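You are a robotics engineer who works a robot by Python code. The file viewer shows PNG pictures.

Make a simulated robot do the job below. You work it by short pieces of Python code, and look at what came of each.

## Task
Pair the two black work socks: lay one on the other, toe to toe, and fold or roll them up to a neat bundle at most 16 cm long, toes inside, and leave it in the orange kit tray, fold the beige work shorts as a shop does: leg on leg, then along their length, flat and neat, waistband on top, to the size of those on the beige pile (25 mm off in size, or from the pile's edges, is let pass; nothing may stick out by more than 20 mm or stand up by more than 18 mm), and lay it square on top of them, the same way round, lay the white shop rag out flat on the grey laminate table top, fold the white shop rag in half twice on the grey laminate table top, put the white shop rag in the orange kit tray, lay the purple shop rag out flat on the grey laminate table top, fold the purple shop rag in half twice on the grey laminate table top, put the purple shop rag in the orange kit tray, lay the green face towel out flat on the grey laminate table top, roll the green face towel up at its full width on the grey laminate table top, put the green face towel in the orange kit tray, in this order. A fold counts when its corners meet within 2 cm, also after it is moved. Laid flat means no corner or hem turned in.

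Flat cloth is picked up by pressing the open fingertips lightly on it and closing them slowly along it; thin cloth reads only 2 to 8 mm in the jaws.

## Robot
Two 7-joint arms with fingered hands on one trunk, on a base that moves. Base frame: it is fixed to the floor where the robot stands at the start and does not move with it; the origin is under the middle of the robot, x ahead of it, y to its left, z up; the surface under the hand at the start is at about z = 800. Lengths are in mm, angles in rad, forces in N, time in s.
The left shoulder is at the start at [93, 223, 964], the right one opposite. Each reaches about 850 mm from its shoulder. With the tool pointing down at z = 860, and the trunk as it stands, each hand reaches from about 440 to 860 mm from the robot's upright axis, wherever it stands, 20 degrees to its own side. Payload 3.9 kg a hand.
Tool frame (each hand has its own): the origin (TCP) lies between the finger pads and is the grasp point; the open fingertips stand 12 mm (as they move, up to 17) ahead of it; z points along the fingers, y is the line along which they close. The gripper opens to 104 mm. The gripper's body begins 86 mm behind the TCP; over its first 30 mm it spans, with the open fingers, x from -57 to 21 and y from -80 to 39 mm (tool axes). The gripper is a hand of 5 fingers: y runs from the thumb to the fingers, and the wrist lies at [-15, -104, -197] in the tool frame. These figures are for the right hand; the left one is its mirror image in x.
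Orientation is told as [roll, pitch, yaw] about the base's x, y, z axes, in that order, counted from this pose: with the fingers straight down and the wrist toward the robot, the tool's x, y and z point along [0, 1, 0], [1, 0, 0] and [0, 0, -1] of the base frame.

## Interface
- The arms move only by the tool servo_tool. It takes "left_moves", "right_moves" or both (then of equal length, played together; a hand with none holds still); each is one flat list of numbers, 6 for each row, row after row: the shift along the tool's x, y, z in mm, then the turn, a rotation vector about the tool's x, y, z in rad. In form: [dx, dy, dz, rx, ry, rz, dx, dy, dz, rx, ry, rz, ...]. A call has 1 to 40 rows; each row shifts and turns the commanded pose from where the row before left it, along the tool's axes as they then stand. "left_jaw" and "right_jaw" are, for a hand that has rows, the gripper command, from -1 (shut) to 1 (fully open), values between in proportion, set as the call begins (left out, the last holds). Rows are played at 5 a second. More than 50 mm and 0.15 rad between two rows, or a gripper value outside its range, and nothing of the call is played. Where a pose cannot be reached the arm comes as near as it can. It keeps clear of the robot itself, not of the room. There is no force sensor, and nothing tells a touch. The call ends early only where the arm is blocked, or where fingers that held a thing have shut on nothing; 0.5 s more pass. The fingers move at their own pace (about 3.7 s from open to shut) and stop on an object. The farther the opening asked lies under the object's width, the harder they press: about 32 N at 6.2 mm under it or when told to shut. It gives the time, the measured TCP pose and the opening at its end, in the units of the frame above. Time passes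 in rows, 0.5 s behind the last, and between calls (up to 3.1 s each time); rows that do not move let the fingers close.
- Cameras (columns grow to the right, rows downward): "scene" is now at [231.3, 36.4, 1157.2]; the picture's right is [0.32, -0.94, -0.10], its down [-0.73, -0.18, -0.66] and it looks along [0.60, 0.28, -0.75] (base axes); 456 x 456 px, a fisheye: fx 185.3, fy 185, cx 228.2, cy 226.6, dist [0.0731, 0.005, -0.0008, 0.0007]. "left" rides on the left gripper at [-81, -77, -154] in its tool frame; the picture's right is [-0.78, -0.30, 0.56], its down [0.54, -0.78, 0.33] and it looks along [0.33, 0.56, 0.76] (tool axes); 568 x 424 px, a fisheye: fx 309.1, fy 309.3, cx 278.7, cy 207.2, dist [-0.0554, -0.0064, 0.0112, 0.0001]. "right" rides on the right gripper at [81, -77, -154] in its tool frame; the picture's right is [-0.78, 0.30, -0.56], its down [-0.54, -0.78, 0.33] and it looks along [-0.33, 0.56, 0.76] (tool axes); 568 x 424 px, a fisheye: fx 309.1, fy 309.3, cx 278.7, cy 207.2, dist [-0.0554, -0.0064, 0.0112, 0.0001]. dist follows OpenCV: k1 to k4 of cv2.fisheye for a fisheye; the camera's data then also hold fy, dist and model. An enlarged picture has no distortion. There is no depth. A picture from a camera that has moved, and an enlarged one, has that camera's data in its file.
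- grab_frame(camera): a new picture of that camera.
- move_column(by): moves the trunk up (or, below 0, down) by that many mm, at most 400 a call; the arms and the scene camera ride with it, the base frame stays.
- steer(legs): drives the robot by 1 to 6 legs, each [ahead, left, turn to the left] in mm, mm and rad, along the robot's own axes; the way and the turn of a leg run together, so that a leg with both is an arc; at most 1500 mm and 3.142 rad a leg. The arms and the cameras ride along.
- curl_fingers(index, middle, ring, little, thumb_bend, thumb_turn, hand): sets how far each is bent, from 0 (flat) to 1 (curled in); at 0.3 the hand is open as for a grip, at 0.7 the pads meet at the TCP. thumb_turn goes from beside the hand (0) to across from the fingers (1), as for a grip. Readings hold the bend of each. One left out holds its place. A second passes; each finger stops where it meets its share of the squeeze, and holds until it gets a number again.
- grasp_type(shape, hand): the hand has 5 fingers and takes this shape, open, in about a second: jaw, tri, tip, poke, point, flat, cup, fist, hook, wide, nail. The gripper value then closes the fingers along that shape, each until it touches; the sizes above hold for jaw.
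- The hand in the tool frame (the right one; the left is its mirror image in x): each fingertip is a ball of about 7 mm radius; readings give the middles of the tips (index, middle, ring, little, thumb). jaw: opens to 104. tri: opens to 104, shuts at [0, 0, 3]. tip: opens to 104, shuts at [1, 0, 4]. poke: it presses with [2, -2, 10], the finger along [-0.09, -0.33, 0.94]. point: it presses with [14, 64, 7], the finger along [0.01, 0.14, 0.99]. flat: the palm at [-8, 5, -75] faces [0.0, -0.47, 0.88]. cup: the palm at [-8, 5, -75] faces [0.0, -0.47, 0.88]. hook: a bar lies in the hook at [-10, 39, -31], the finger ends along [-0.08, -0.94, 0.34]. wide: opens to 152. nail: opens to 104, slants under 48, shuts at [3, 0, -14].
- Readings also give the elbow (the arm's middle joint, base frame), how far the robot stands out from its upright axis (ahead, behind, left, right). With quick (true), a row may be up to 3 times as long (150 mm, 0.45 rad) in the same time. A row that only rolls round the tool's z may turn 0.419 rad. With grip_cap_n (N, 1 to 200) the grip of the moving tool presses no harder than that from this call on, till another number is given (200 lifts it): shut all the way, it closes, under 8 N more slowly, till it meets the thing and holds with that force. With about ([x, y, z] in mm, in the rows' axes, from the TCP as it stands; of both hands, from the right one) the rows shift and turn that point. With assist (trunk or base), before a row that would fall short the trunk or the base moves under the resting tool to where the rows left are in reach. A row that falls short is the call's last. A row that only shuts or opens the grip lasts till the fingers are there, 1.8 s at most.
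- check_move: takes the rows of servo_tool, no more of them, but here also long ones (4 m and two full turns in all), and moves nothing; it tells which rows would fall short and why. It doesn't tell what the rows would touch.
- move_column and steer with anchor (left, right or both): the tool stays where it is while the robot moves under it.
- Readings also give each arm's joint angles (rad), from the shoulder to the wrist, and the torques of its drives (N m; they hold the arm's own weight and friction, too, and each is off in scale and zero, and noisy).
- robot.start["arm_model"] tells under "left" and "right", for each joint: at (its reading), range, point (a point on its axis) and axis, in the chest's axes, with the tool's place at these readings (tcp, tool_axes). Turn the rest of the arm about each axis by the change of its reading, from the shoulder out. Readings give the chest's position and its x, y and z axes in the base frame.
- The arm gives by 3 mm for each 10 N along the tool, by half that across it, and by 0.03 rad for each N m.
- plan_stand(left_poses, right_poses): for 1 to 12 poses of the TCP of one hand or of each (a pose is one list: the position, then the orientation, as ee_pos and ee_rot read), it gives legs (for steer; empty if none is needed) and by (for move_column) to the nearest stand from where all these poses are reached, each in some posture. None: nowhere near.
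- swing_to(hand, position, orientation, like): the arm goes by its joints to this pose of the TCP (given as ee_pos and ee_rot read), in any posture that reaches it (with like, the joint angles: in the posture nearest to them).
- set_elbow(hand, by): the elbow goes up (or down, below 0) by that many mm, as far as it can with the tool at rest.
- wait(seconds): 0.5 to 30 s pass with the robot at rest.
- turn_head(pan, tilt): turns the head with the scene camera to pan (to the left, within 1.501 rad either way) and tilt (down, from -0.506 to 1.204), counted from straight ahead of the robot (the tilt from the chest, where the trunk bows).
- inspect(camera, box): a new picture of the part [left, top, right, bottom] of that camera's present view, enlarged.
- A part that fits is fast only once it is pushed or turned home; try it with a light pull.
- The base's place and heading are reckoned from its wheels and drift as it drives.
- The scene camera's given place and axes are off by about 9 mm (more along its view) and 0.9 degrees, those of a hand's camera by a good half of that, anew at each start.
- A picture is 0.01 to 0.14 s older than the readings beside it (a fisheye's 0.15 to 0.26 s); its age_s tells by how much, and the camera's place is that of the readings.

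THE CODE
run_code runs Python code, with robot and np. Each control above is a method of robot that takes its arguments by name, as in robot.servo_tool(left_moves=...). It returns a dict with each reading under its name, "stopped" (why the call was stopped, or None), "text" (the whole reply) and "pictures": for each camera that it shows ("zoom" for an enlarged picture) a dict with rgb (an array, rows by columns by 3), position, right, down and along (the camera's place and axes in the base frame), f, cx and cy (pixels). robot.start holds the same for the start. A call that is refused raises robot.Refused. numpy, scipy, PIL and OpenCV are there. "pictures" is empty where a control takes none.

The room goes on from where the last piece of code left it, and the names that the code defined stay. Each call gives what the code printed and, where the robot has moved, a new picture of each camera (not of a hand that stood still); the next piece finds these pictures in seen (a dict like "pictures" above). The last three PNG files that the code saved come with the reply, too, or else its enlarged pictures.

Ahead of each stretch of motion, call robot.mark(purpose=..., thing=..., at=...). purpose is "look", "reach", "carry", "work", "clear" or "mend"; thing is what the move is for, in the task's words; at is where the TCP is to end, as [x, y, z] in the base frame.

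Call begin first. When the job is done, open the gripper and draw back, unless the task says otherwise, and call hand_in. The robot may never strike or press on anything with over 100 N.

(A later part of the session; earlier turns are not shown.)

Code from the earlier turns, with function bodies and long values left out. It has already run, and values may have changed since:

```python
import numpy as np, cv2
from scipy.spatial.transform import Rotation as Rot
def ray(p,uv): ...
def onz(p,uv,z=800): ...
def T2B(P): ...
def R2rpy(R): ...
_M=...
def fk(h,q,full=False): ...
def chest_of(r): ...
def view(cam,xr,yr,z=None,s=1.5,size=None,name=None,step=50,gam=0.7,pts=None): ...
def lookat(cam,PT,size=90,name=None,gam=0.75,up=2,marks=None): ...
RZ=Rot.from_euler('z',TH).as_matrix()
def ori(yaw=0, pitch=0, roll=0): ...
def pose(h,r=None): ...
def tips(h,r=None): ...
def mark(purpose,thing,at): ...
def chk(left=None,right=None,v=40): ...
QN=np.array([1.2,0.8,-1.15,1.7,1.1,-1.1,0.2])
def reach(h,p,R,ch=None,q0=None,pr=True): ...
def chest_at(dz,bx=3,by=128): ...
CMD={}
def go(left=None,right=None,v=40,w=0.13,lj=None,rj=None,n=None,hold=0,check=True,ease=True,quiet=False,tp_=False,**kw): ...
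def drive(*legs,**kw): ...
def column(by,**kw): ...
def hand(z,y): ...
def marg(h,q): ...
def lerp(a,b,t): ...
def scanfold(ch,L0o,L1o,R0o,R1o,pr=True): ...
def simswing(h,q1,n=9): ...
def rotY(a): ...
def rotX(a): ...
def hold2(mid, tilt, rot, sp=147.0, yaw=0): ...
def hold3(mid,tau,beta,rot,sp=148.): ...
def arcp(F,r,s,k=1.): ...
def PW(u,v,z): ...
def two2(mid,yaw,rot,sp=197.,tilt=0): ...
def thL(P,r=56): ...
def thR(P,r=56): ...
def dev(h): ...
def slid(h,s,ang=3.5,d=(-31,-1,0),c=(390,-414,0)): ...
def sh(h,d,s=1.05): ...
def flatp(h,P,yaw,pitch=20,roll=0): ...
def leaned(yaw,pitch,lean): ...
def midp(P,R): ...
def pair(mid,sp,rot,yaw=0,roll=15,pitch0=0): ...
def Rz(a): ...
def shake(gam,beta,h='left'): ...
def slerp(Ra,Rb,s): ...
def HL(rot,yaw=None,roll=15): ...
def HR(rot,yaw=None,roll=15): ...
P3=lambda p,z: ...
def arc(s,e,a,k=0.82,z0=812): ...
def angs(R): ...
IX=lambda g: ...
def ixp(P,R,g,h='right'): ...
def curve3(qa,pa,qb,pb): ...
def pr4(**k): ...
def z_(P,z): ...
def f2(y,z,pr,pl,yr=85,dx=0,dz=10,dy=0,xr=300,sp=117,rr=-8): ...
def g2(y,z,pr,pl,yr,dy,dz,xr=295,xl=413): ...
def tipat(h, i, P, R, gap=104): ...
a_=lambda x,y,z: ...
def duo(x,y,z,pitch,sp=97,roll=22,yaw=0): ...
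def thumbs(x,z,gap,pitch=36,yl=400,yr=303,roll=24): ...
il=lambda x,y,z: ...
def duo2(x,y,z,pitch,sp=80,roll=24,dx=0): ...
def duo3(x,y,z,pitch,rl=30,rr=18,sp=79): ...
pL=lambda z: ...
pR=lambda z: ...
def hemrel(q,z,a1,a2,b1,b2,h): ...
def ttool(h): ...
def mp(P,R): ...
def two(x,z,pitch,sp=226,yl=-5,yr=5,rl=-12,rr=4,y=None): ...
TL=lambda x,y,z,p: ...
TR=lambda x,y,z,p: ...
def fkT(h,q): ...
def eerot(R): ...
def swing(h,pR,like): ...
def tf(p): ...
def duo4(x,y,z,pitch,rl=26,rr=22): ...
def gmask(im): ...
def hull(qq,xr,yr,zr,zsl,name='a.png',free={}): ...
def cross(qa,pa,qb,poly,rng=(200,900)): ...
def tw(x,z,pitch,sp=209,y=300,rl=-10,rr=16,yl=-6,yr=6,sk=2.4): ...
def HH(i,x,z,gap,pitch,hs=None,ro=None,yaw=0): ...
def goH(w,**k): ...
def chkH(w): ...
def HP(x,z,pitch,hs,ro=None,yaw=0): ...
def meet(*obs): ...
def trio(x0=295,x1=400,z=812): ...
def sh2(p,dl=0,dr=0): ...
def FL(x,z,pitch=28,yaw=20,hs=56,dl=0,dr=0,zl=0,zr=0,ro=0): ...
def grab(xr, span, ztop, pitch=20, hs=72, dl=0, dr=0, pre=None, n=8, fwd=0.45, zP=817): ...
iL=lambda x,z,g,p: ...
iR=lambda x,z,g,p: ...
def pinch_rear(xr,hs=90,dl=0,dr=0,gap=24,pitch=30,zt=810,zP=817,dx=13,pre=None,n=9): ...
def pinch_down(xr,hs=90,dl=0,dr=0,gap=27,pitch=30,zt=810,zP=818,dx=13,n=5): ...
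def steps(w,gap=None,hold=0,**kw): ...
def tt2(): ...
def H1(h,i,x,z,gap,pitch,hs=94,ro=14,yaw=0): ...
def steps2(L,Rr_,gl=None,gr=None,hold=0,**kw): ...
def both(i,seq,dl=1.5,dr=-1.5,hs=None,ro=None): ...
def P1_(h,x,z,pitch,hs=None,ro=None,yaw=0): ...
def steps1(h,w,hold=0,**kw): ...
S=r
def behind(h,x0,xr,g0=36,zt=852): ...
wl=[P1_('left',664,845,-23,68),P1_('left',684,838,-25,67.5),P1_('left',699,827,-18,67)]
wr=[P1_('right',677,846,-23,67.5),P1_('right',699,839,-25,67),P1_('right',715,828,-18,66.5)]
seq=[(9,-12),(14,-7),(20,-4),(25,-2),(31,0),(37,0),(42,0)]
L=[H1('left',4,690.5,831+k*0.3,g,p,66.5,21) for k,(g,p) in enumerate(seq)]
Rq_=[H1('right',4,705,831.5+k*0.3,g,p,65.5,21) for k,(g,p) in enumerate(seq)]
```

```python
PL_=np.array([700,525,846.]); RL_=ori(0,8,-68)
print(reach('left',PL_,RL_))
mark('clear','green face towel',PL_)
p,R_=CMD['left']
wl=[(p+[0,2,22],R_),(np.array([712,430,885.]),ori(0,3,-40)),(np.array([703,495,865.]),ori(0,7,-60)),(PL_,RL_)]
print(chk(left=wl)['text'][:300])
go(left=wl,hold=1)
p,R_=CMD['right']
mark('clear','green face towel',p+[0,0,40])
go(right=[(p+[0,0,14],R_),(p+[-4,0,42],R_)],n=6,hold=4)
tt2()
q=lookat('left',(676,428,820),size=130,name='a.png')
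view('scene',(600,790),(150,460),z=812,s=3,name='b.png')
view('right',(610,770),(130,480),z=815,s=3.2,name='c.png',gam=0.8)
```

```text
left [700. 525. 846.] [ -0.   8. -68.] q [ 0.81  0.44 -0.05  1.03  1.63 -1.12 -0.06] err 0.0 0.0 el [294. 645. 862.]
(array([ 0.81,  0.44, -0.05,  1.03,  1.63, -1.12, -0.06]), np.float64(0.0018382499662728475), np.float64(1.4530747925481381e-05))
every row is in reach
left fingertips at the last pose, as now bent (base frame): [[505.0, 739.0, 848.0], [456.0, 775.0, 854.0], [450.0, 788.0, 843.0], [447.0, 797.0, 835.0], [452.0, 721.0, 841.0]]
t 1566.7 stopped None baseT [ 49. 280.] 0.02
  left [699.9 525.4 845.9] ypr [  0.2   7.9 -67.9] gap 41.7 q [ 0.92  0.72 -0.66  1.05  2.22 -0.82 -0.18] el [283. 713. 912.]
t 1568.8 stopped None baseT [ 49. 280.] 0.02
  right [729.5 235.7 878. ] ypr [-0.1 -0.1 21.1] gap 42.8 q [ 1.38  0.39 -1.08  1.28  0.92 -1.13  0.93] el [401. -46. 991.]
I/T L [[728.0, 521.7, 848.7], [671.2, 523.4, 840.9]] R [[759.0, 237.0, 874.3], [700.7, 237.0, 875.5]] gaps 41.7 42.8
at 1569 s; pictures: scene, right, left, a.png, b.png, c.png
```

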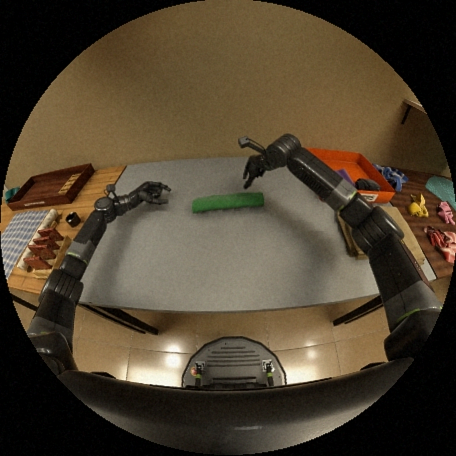

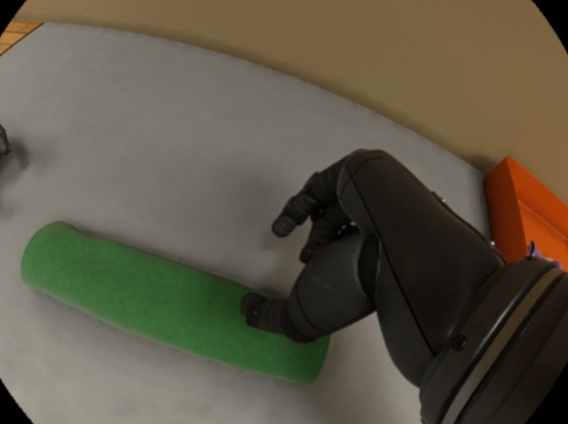

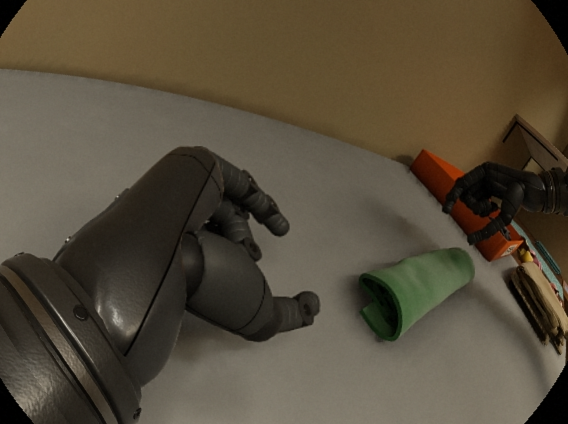

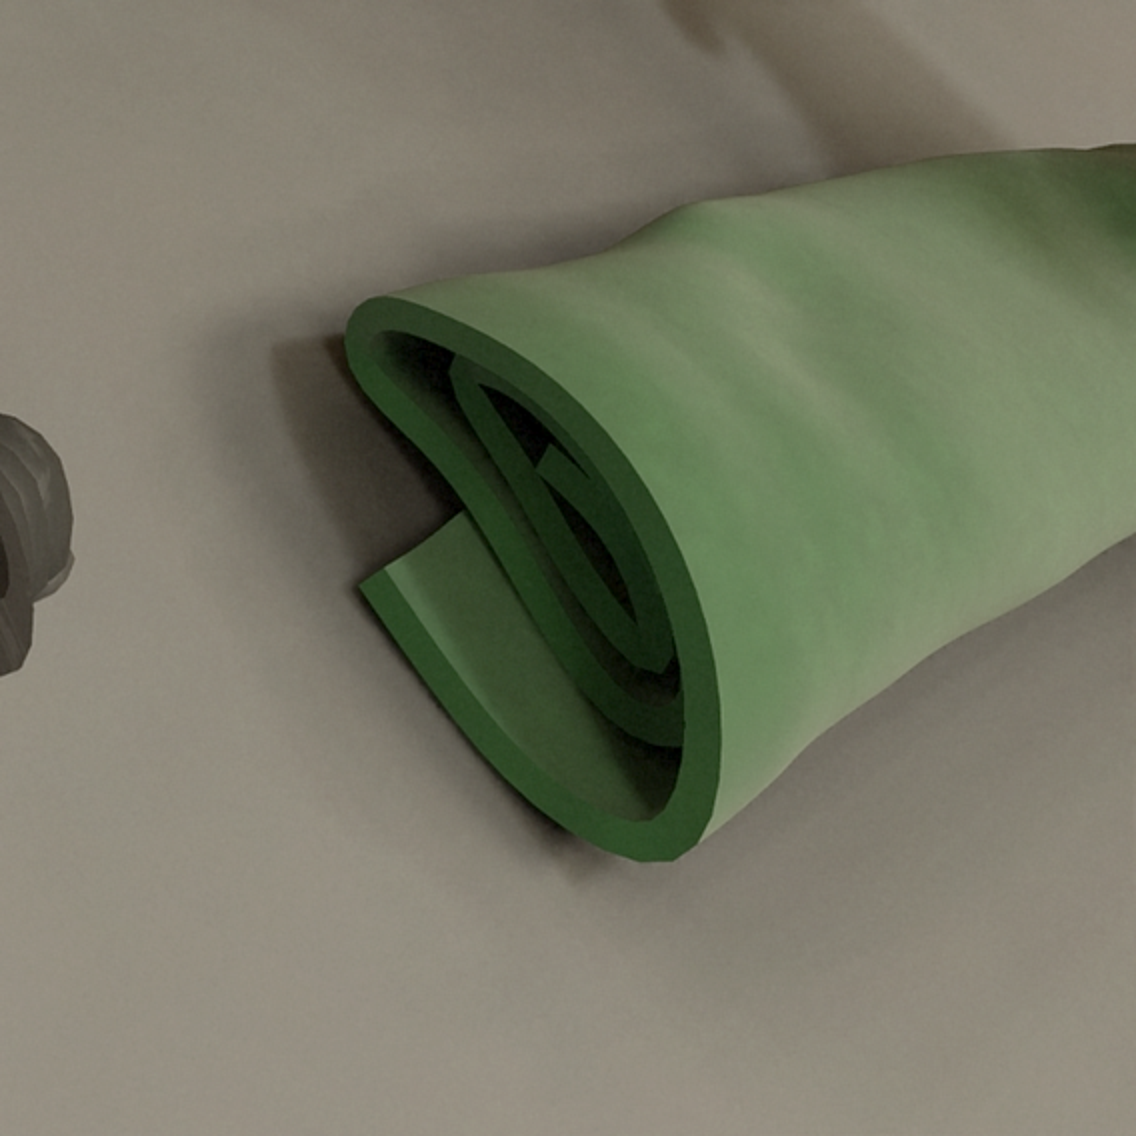

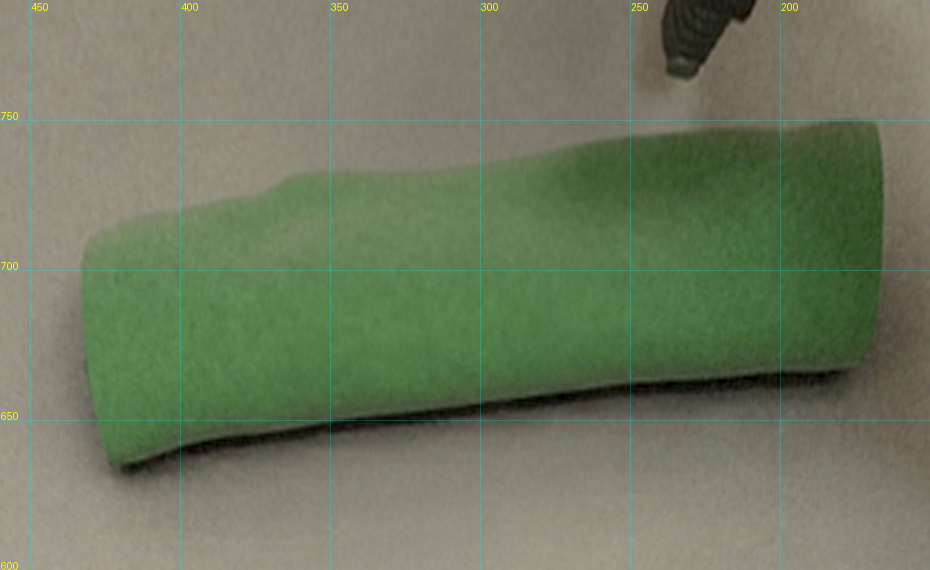

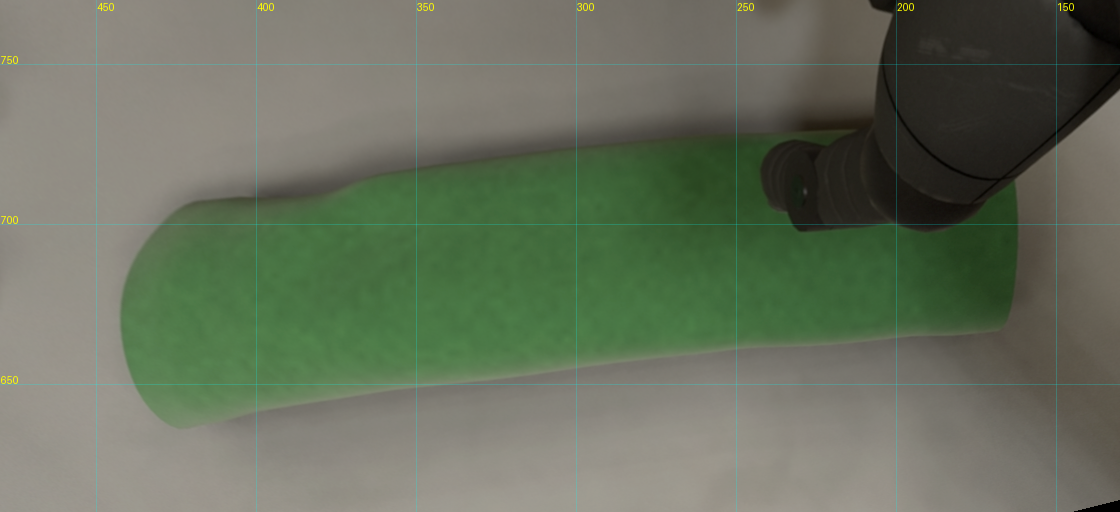

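```python
print(onz(q,(362,588),800), onz(q,(575,835),800))
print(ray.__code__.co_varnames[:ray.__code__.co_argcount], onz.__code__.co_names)
def onplane(q,uv,P0_,nrm_):
    a_=np.array(onz(q,uv,800.)); b_=np.array(onz(q,uv,850.)); d=b_-a_
    return a_+d*((np.array(P0_)-a_)@nrm_)/(d@nrm_)
a_=np.array(onz(q,(362,588),800)); nn_=np.array([-0.117,0.993,0])
for uv in [(346,335),(385,297),(480,335),(570,395),(640,480),(700,610),(720,720),(700,842),(650,860),(575,835),(362,588),(470,510),(540,470),(450,370),(660,672)]:
    print(uv,onplane(q,uv,a_-3*nn_,nn_).round())
view('scene',(660,1080),(-500,0),z=830,s=2,name='a.png')
```

```text
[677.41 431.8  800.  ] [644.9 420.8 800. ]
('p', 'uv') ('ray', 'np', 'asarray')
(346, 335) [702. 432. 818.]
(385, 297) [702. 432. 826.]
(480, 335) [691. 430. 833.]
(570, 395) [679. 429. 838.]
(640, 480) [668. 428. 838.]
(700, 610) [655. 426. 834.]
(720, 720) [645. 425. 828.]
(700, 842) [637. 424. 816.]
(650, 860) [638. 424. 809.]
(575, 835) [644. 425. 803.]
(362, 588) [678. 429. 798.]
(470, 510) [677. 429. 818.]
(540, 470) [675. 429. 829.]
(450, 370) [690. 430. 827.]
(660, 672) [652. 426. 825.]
at 1569 s; pictures: a.png
```

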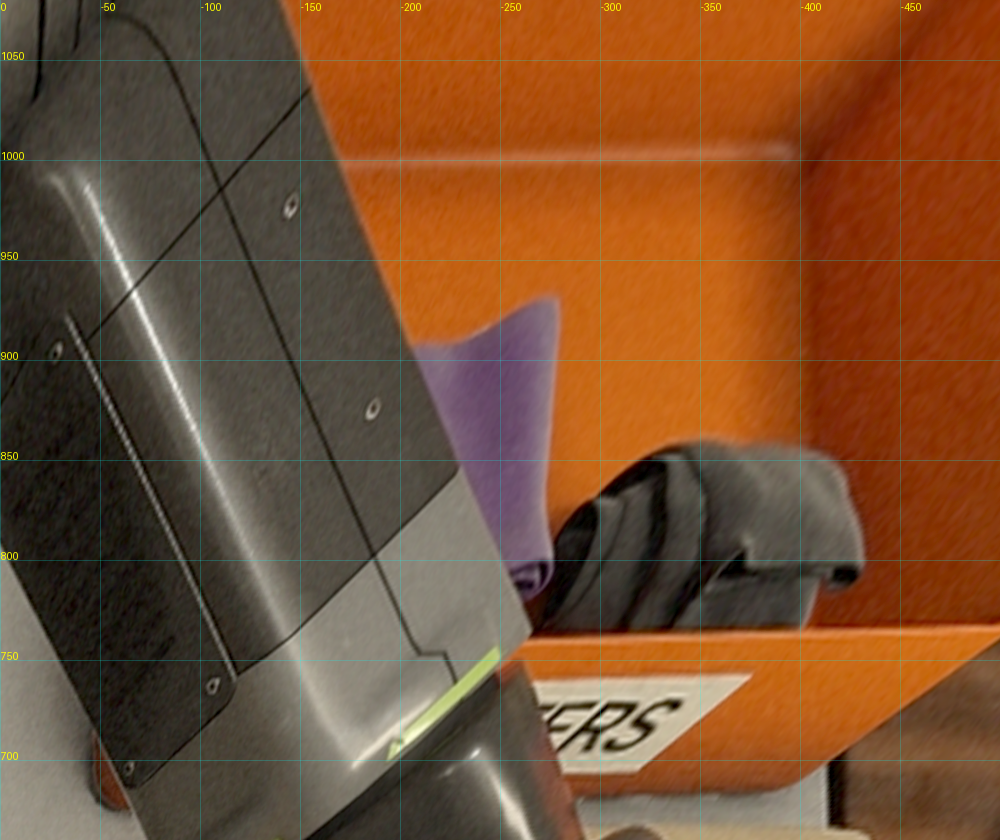

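```python
def eeposes(p,R): return [float(v) for v in T2B(np.array(p,float))]+[float(v) for v in R2rpy(RZ@R)]
for X_,pit_ in [(965,40),(985,40),(965,30)]:
    Lp=eeposes((X_,-265+70,832),ori(0,pit_,-18)); Rp_=eeposes((X_,-265-70,832),ori(0,pit_,18))
    r=robot.plan_stand(left_poses=[Lp],right_poses=[Rp_])
    print(X_,pit_,{k:v for k,v in r.items() if k not in('pictures',)})
```

```text
965 40 {'stopped': None, 'text': 'legs: [[75.0, -450.0, 0.0]]\nby: -100.0', 'legs': [[75.0, -450.0, 0.0]], 'by': -100.0}
985 40 {'stopped': None, 'text': 'legs: [[75.0, -450.0, 0.0]]\nby: -100.0', 'legs': [[75.0, -450.0, 0.0]], 'by': -100.0}
965 30 {'stopped': None, 'text': 'legs: [[75.0, -450.0, 0.0]]\nby: -100.0', 'legs': [[75.0, -450.0, 0.0]], 'by': -100.0}
at 1569 s; pictures: scene
```

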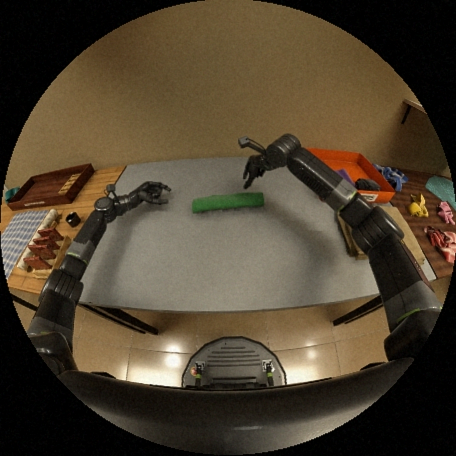

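```python
c0,cR0=chest_of(robot.start); print('start chest',c0,cR0.round(3).tolist(),robot.start['stands out'],robot.start['trunk travel left (down, up)'])
b=S['robot x, y, heading']; Rb=Rot.from_euler('z',b[2]).as_matrix()
c1=Rb.T@(np.array(S['chest position'])-[b[0],b[1],0]); cR1=Rb.T@np.array(S['chest axes']).T
print('now chest rel',c1.round(),cR1.round(3).tolist())
for h in('left','right'):
    print(h,'shoulder pts',fk(h,QN,True)[2].round().tolist())
print(_M['left']['rg'])
```

```text
start chest [ 55.9   2.1 974.8] [[0.956, 0.0, 0.293], [-0.001, 1.0, 0.002], [-0.293, -0.002, 0.956]] [510.0, 450.0, 610.0, 290.0] [-102.0, 290.0]
now chest rel [  12.    1. 1085.] [[0.991, 0.004, 0.132], [-0.004, 1.0, 0.0], [-0.132, -0.001, 0.991]]
left shoulder pts [[39.0, 152.0, 1.0], [39.0, 221.0, 1.0], [102.0, 292.0, -24.0], [266.0, 444.0, -78.0], [346.0, 386.0, -66.0], [483.0, 238.0, -30.0], [514.0, 221.0, -73.0]]
right shoulder pts [[39.0, -156.0, 0.0], [39.0, -225.0, -0.0], [103.0, -296.0, -25.0], [267.0, -447.0, -80.0], [346.0, -390.0, -68.0], [484.0, -241.0, -31.0], [514.0, -224.0, -74.0]]
[[-1.15  2.97]
 [-0.4   2.57]
 [-2.57  2.57]
 [ 0.03  2.51]
 [-2.86  2.86]
 [-2.01  2.01]
 [-3.    3.  ]]
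at 1569 s; pictures: none, as the robot has not moved
```

```python
mark('reach','green face towel',[688,302,822])
r=robot.grasp_type(shape='jaw',hand='left'); S=r
r=robot.grasp_type(shape='jaw',hand='right'); S=r
print(S['left_fingertips'],S['right_fingertips'])
RC=np.array([689,302,0.]); YW=6.8
ax_=np.array([-np.sin(np.radians(YW)),np.cos(np.radians(YW)),0])
def GJ(h,s,z,pitch=0,ro=18,dx=0):
    sg=1 if h=='left' else -1
    return (RC+ax_*s*sg+[dx,0,z],ori(YW,pitch,-sg*ro))
wl=[(np.array([694,490,880.]),ori(2,6,-52)),GJ('left',100,890,4,28),GJ('left',68,865,2,20),GJ('left',65,826,2,20)]
pr_,Rr__=CMD['right']
wr=[(pr_+[-8,0,4],Rr__),GJ('right',65,884,1,20,dx=8),GJ('right',65,865,2,20),GJ('right',65,826,2,20)]
print(chk(left=wl,right=wr)['text'][:700])
print('cams',(wl[-1][0]+wl[-1][1]@[-81,-77,-154.]).round(),(wr[-1][0]+wr[-1][1]@[81,-77,-154.]).round())
```

```text
[[-5.9, 57.2, 2.8], [10.1, 58.8, 5.1], [27.9, 60.1, -0.5], [42.2, 56.6, -19.4], [-0.5, -59.7, 1.3]] [[5.8, 57.2, 3.4], [-10.8, 53.5, 4.8], [-28.1, 52.8, 2.3], [-43.0, 46.6, -13.4], [0.6, -59.2, 1.1]]
every row is in reach
left fingertips at the last pose, as now bent (base frame): [[568.0, 598.0, 827.0], [563.0, 613.0, 820.0], [556.0, 629.0, 818.0], [544.0, 645.0, 831.0], [461.0, 550.0, 822.0]]
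right fingertips at the last pose, as now bent (base frame): [[623.0, 493.0, 827.0], [629.0, 479.0, 821.0], [633.0, 462.0, 816.0], [640.0, 443.0, 828.0], [521.0, 435.0, 823.0]]
cams [602. 333. 996.] [612. 251. 996.]
at 1571 s; pictures: scene, right, left
```

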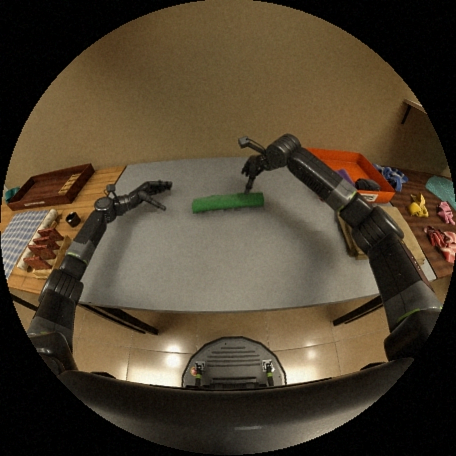

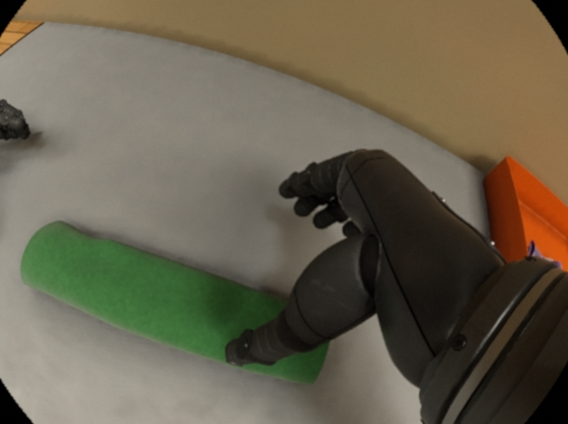

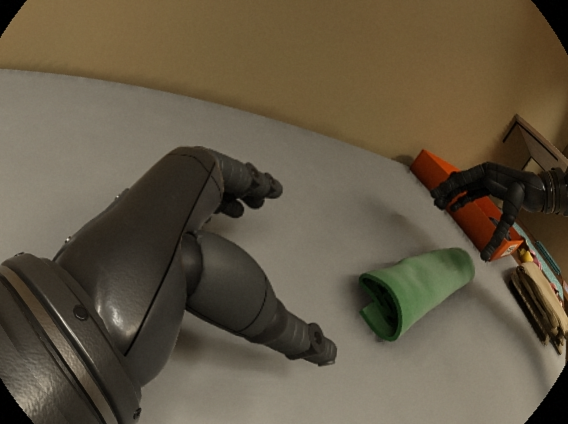

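```python
import time, inspect as _ins
for h in ('left','right'):
    p,R=pose(h); print(h,np.round(p,1),np.round(angs(R),1))
tt2()
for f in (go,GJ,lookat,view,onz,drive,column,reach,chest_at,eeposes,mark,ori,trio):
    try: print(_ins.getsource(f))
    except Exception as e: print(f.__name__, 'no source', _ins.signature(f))
print(RC,YW,ax_)
for w in (wl,wr):
    for p,R in w: print(np.round(p,1),np.round(angs(R),1))
    print()
from PIL import Image
for c in ('scene','left','right'):
    r=robot.grab_frame(camera=c); im=r['pictures'][c]['rgb']; Image.fromarray(im).resize((im.shape[1]*2,im.shape[0]*2),Image.LANCZOS).save(f'/tmp/now_{c}.png')
```

```text
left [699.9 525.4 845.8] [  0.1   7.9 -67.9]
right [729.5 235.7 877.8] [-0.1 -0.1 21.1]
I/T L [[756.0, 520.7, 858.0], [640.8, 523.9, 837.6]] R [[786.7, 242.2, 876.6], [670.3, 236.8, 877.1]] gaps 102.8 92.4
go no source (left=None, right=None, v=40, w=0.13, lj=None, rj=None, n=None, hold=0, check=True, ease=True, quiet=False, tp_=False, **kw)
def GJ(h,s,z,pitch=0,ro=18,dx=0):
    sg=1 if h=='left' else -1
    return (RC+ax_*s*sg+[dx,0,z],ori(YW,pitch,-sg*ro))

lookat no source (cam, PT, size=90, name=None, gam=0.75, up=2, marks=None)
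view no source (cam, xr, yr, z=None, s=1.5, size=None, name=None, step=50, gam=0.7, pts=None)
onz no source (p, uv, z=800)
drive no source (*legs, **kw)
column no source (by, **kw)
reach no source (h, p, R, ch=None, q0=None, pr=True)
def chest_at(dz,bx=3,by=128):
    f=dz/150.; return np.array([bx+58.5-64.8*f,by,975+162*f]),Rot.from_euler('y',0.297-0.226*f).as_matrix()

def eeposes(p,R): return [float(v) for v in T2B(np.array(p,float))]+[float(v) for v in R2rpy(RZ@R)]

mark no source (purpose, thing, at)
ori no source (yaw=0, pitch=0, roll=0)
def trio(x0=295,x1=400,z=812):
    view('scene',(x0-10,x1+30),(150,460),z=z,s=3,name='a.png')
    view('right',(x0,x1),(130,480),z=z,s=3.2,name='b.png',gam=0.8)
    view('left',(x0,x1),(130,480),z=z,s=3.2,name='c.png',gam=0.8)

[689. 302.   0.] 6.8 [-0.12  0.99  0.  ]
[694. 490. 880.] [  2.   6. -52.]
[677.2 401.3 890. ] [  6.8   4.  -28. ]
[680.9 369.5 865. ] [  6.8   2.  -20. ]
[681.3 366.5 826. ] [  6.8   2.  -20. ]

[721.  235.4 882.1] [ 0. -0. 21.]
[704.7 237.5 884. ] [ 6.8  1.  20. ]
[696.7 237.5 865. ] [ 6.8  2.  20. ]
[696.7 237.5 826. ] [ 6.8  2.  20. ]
at 1574 s; pictures: now_scene.png, now_left.png, now_right.png
```

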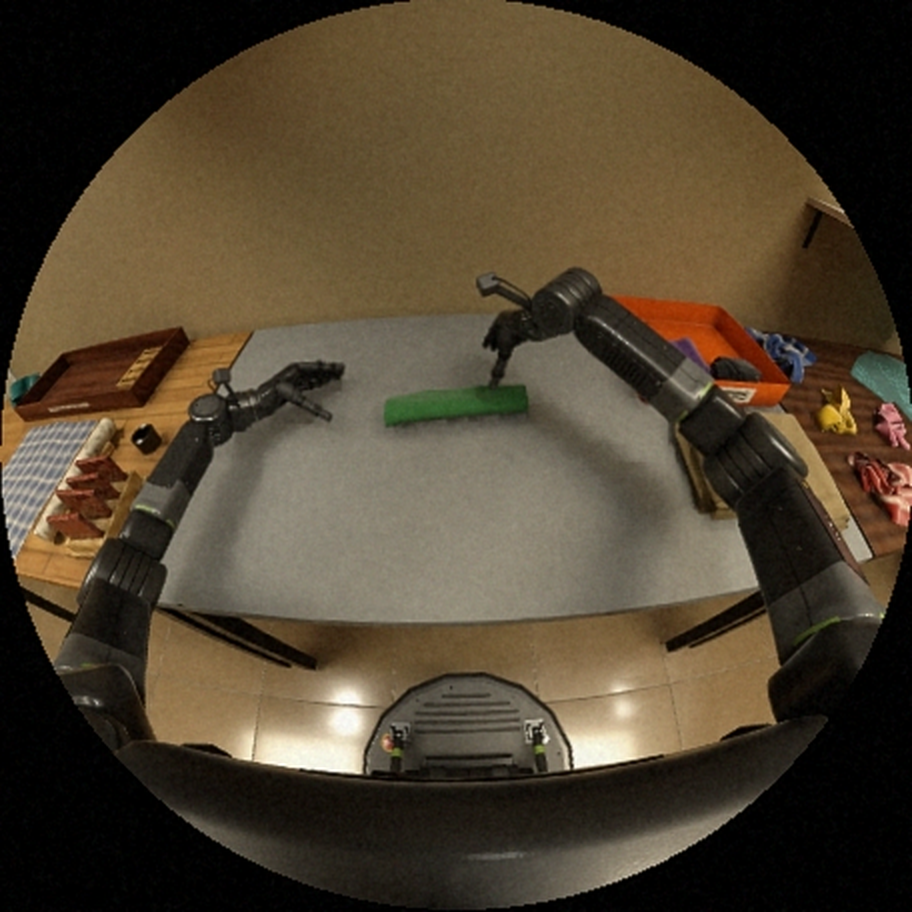

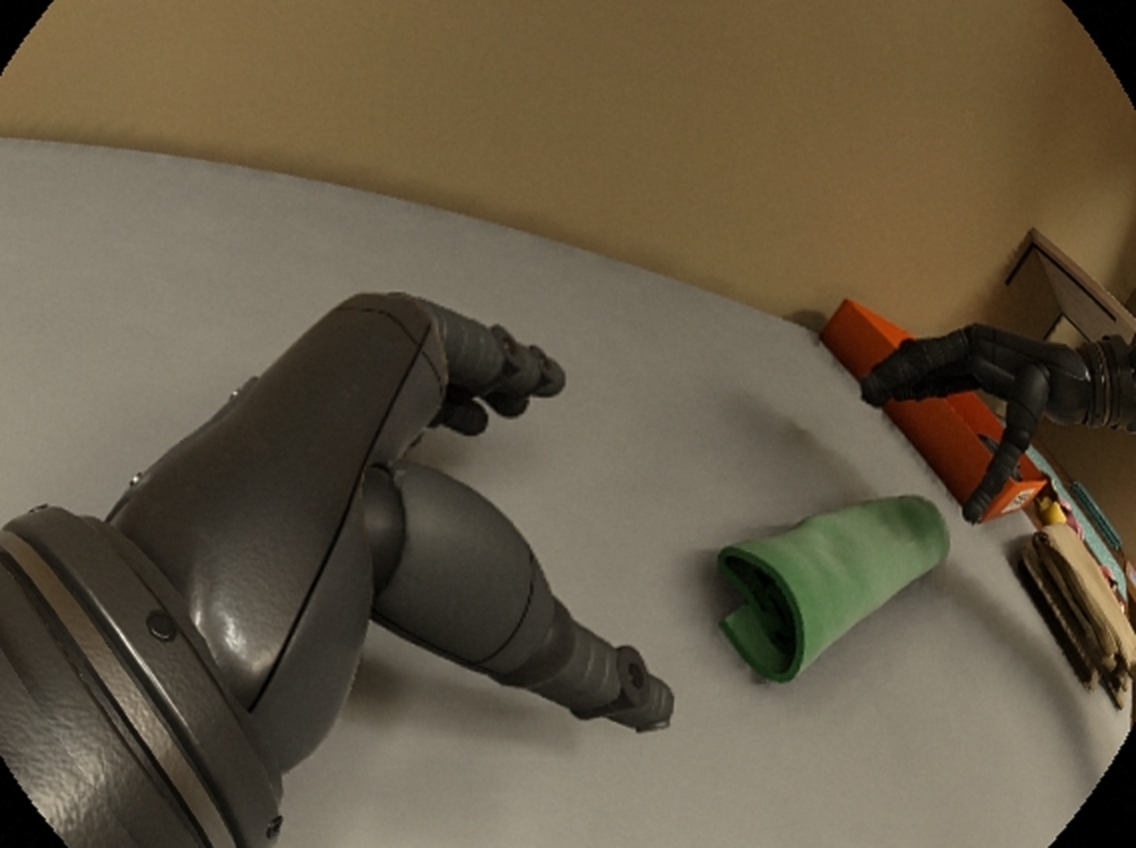

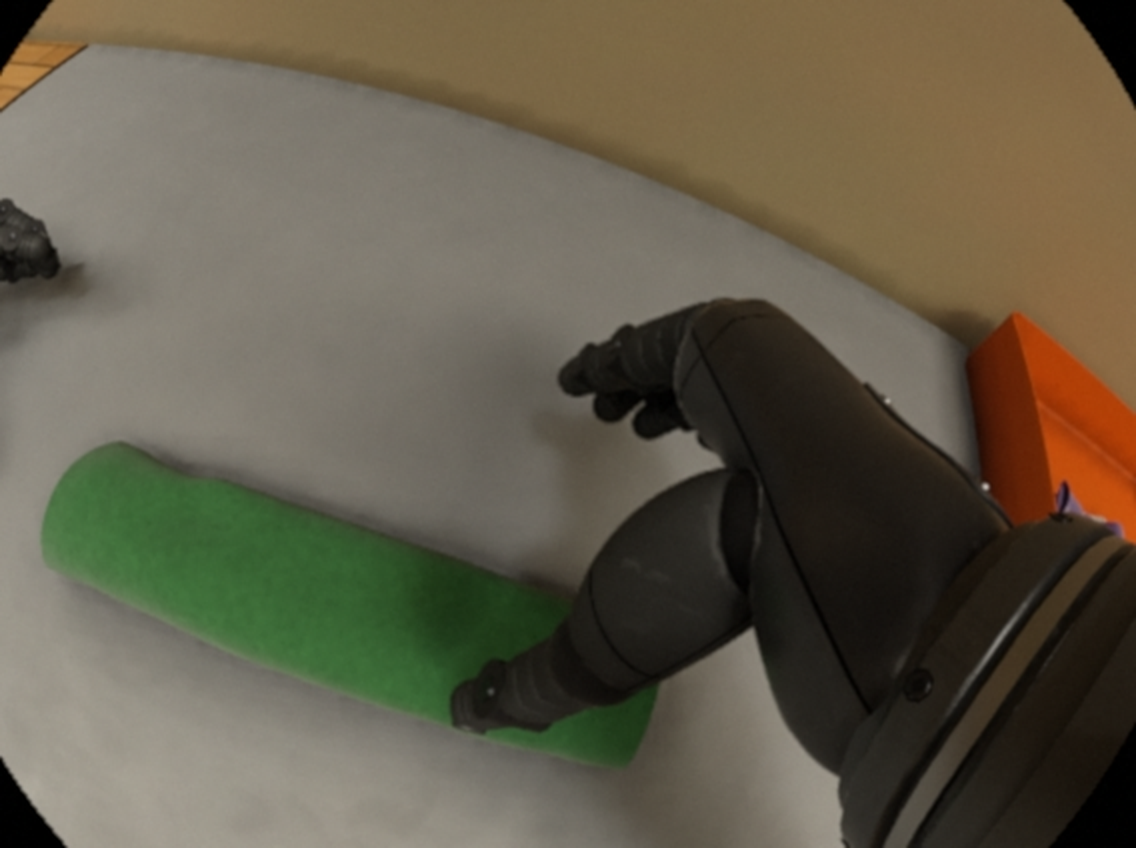

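```python
q=lookat('left',(672,428,818),size=90,name='a.png',up=2)
q2=lookat('right',(689,302,820),size=300,name='b.png',up=2)
view('scene',(600,780),(130,480),z=820,s=3,name='c.png')
```

```text
at 1578 s; pictures: a.png, b.png, c.png
```

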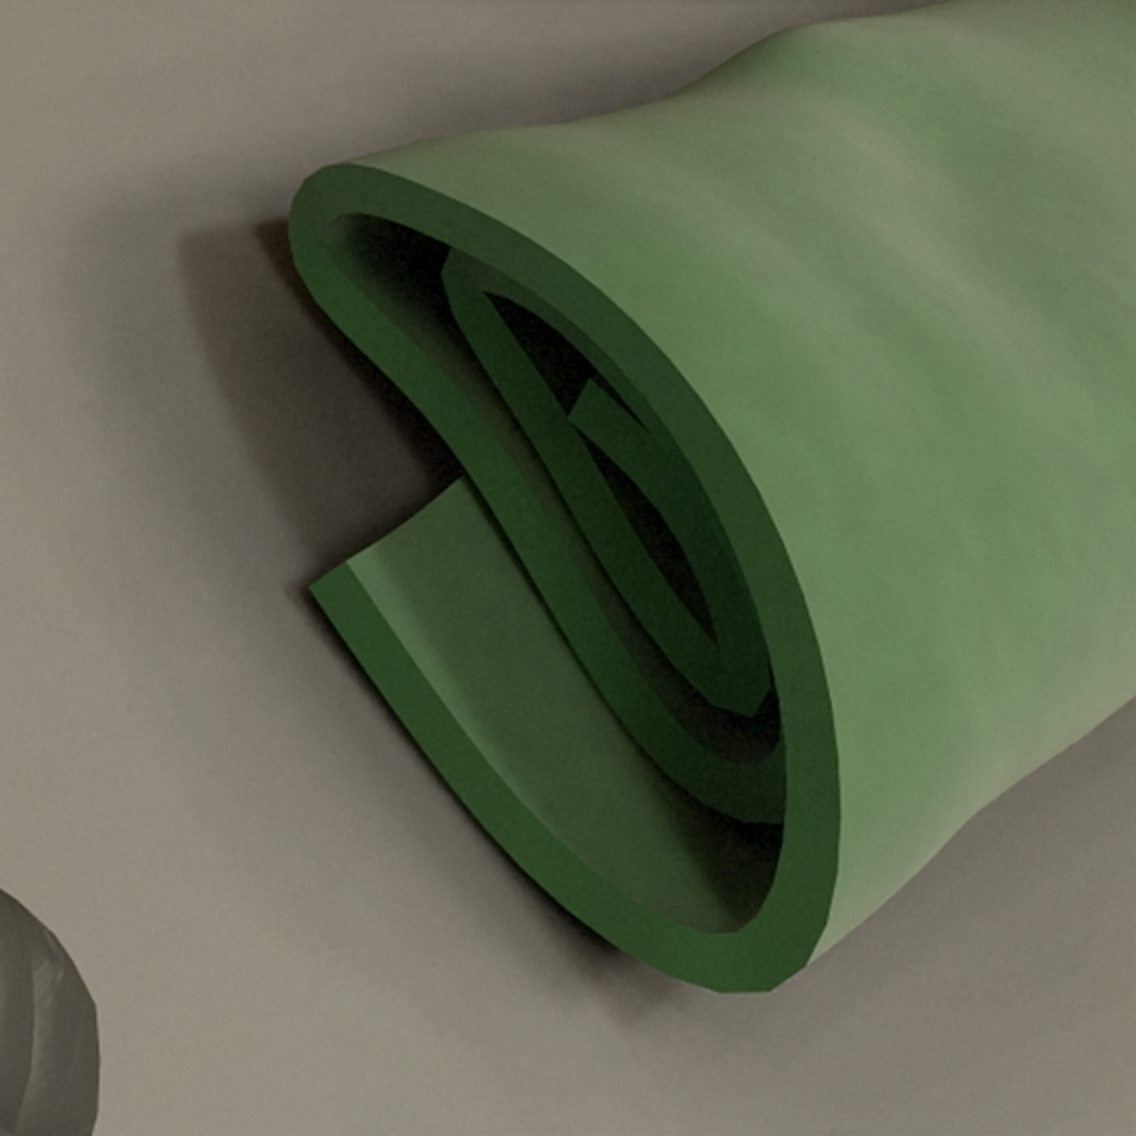

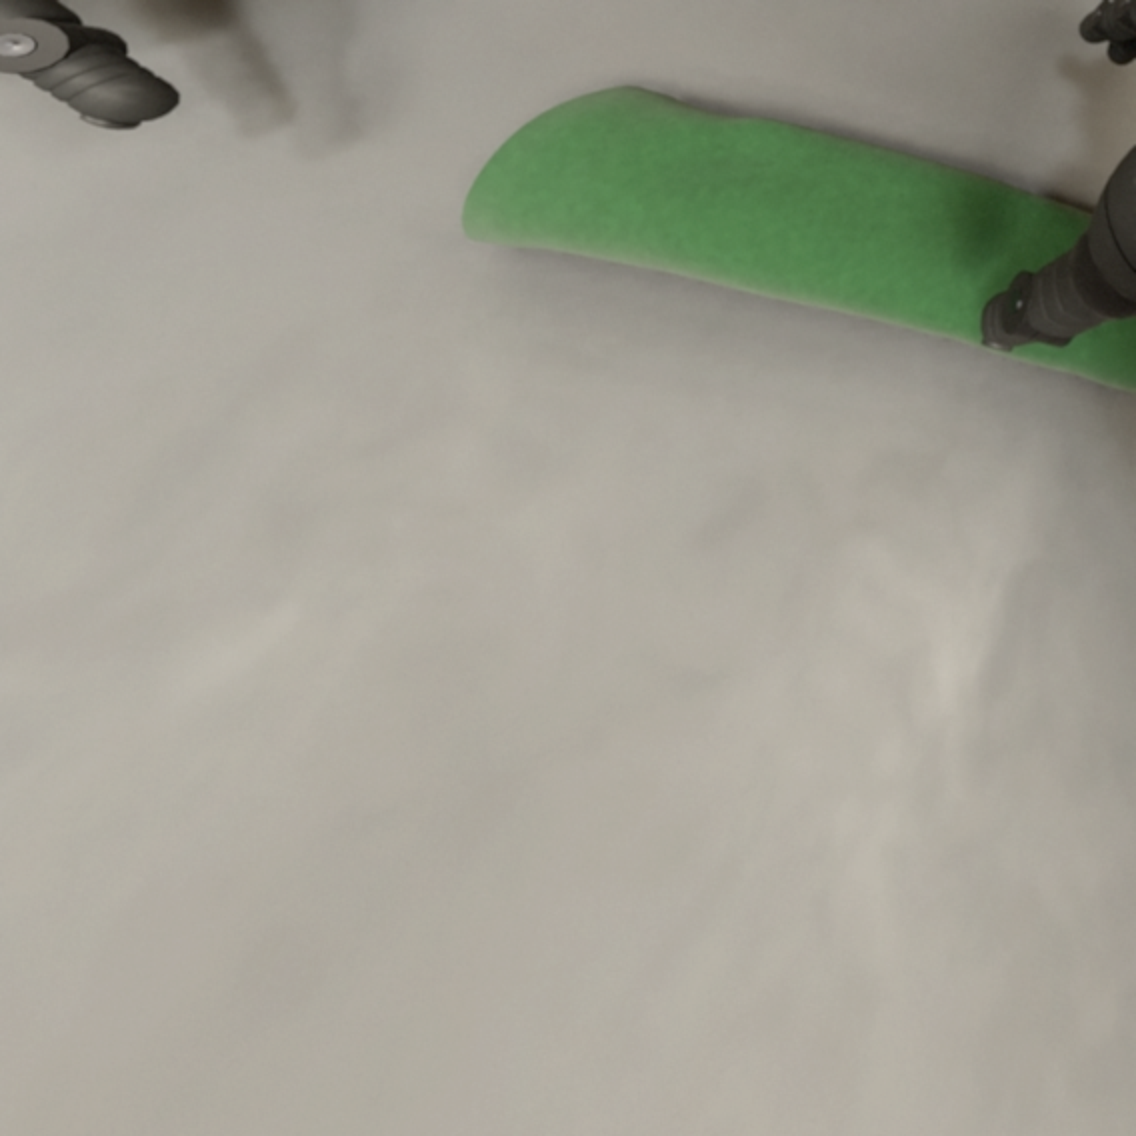

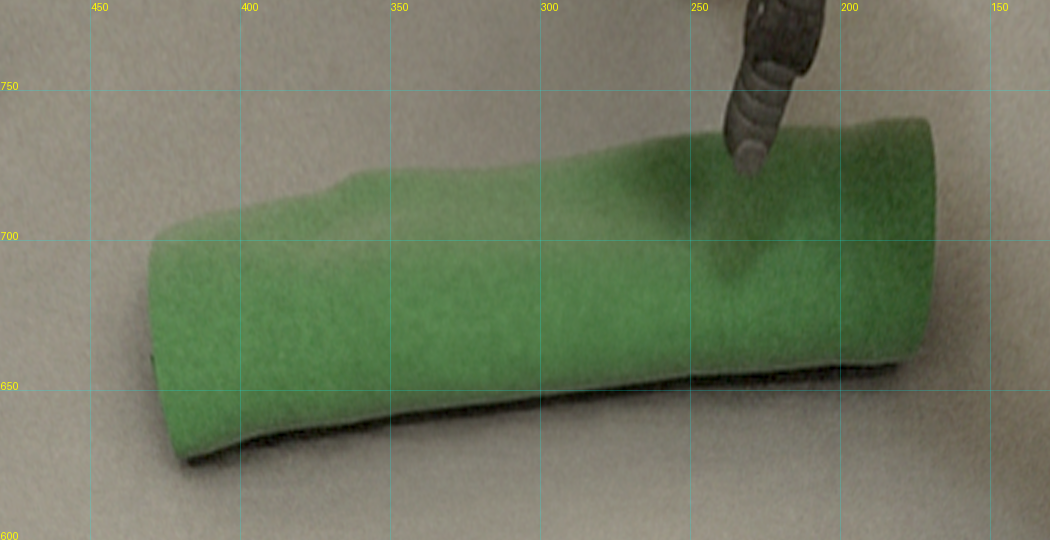

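```python
mark('reach','green face towel',GJ('left',65,826,2,20)[0])
go(left=wl,right=wr,hold=2)
tt2()
print(np.round(tips('left'),0)); print(np.round(tips('right'),0))
trio(600,780,820)
```

```text
t 1581.1 stopped None baseT [ 49. 280.] 0.02
  left [681.4 367.1 825.9] ypr [  6.9   1.9 -20. ] gap 102.8 q [ 1.42  0.57 -1.4   1.56  0.82 -1.01  1.33] el [ 367.  669. 1004.]
  right [696.9 237.  825.7] ypr [ 6.8  2.  19.9] gap 94.9 q [ 1.27  0.46 -1.12  1.41  0.9  -1.02  0.88] el [381. -68. 962.]
I/T L [[739.0, 367.5, 827.2], [622.3, 359.0, 822.9]] R [[754.5, 251.0, 827.5], [638.1, 231.0, 822.8]] gaps 102.8 94.9
[[739. 367. 827.]
 [739. 382. 820.]
 [738. 400. 819.]
 [732. 420. 832.]
 [622. 359. 823.]]
[[755. 251. 828.]
 [757. 235. 820.]
 [759. 220. 818.]
 [759. 197. 831.]
 [638. 231. 823.]]
at 1586 s; pictures: scene, right, left, a.png, b.png, c.png
```

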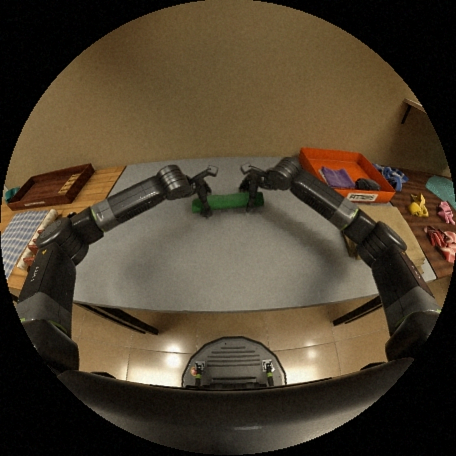

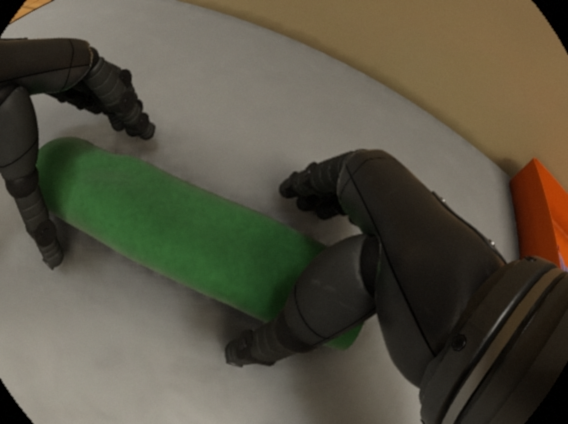

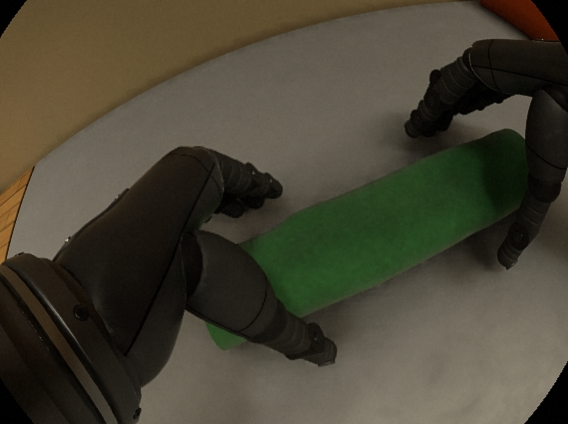

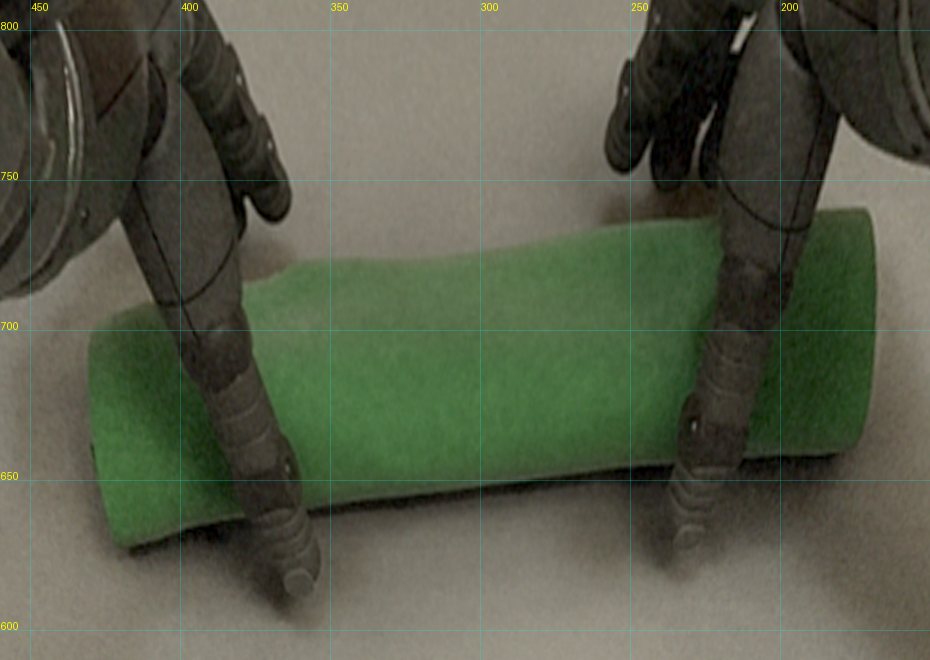

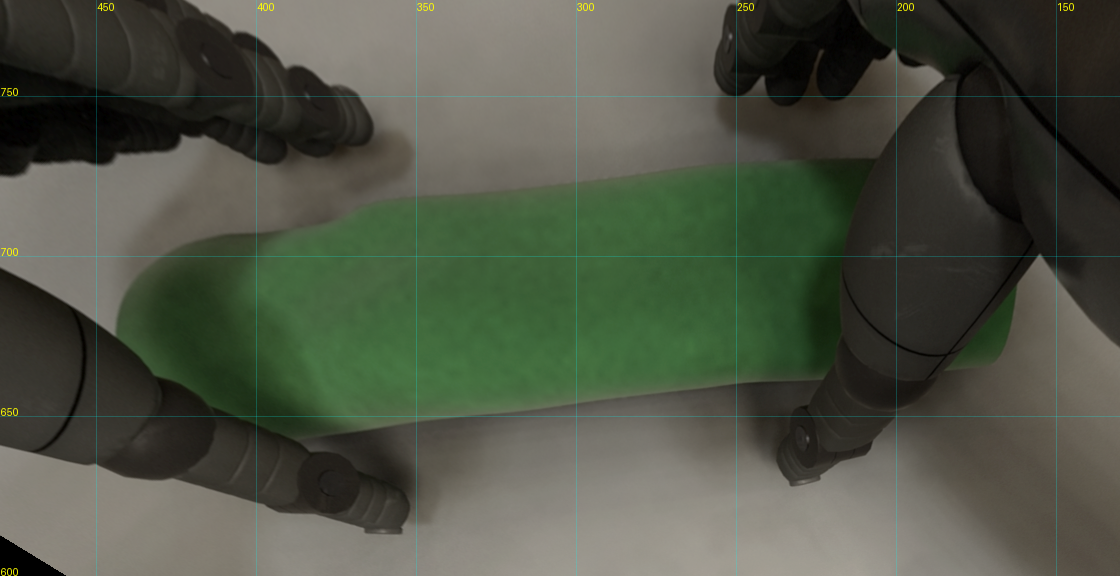

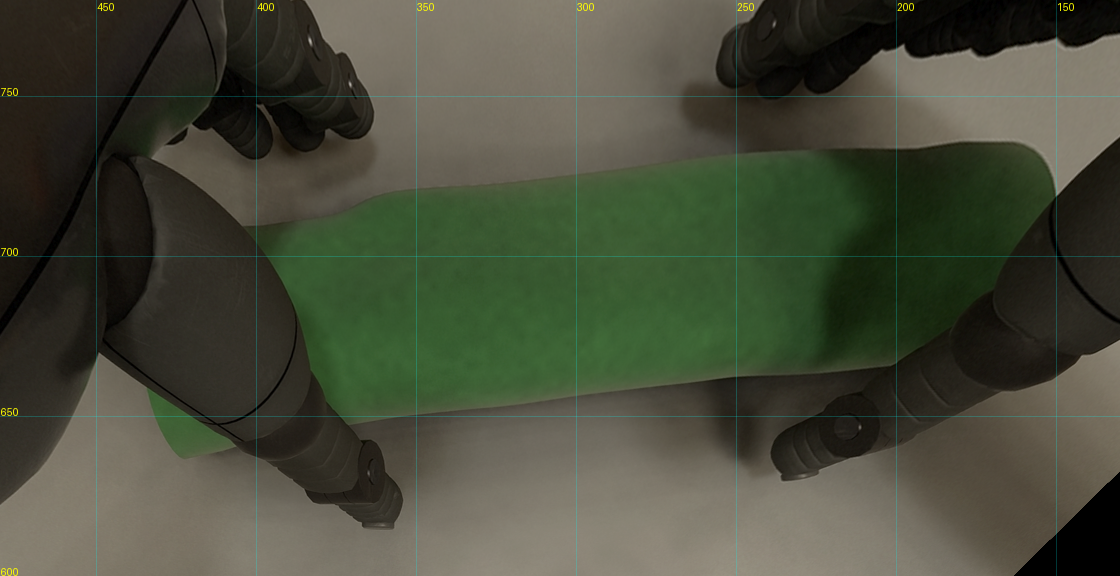

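```python
mark('work','green face towel',pose('left')[0])
def curl(h,f,t=None,**kw):
    global S
    t=f if t is None else t
    S=robot.curl_fingers(index=f,middle=f,ring=f,little=f,thumb_bend=t,hand=h,**kw)
    return S
curl('left',0.535); curl('right',0.535)
tt2()
print(np.round(tips('left'),0)); print(np.round(tips('right'),0))
trio(600,780,825)
```

```text
I/T L [[710.8, 363.6, 824.8], [651.3, 357.6, 823.6]] R [[726.9, 247.9, 824.5], [664.9, 237.8, 822.1]] gaps 45.1 46.6
[[711. 364. 825.]
 [711. 380. 820.]
 [708. 397. 818.]
 [708. 415. 824.]
 [651. 358. 824.]]
[[727. 248. 825.]
 [728. 232. 819.]
 [730. 214. 817.]
 [734. 197. 823.]
 [665. 238. 822.]]
at 1589 s; pictures: scene, right, left, a.png, b.png, c.png
```

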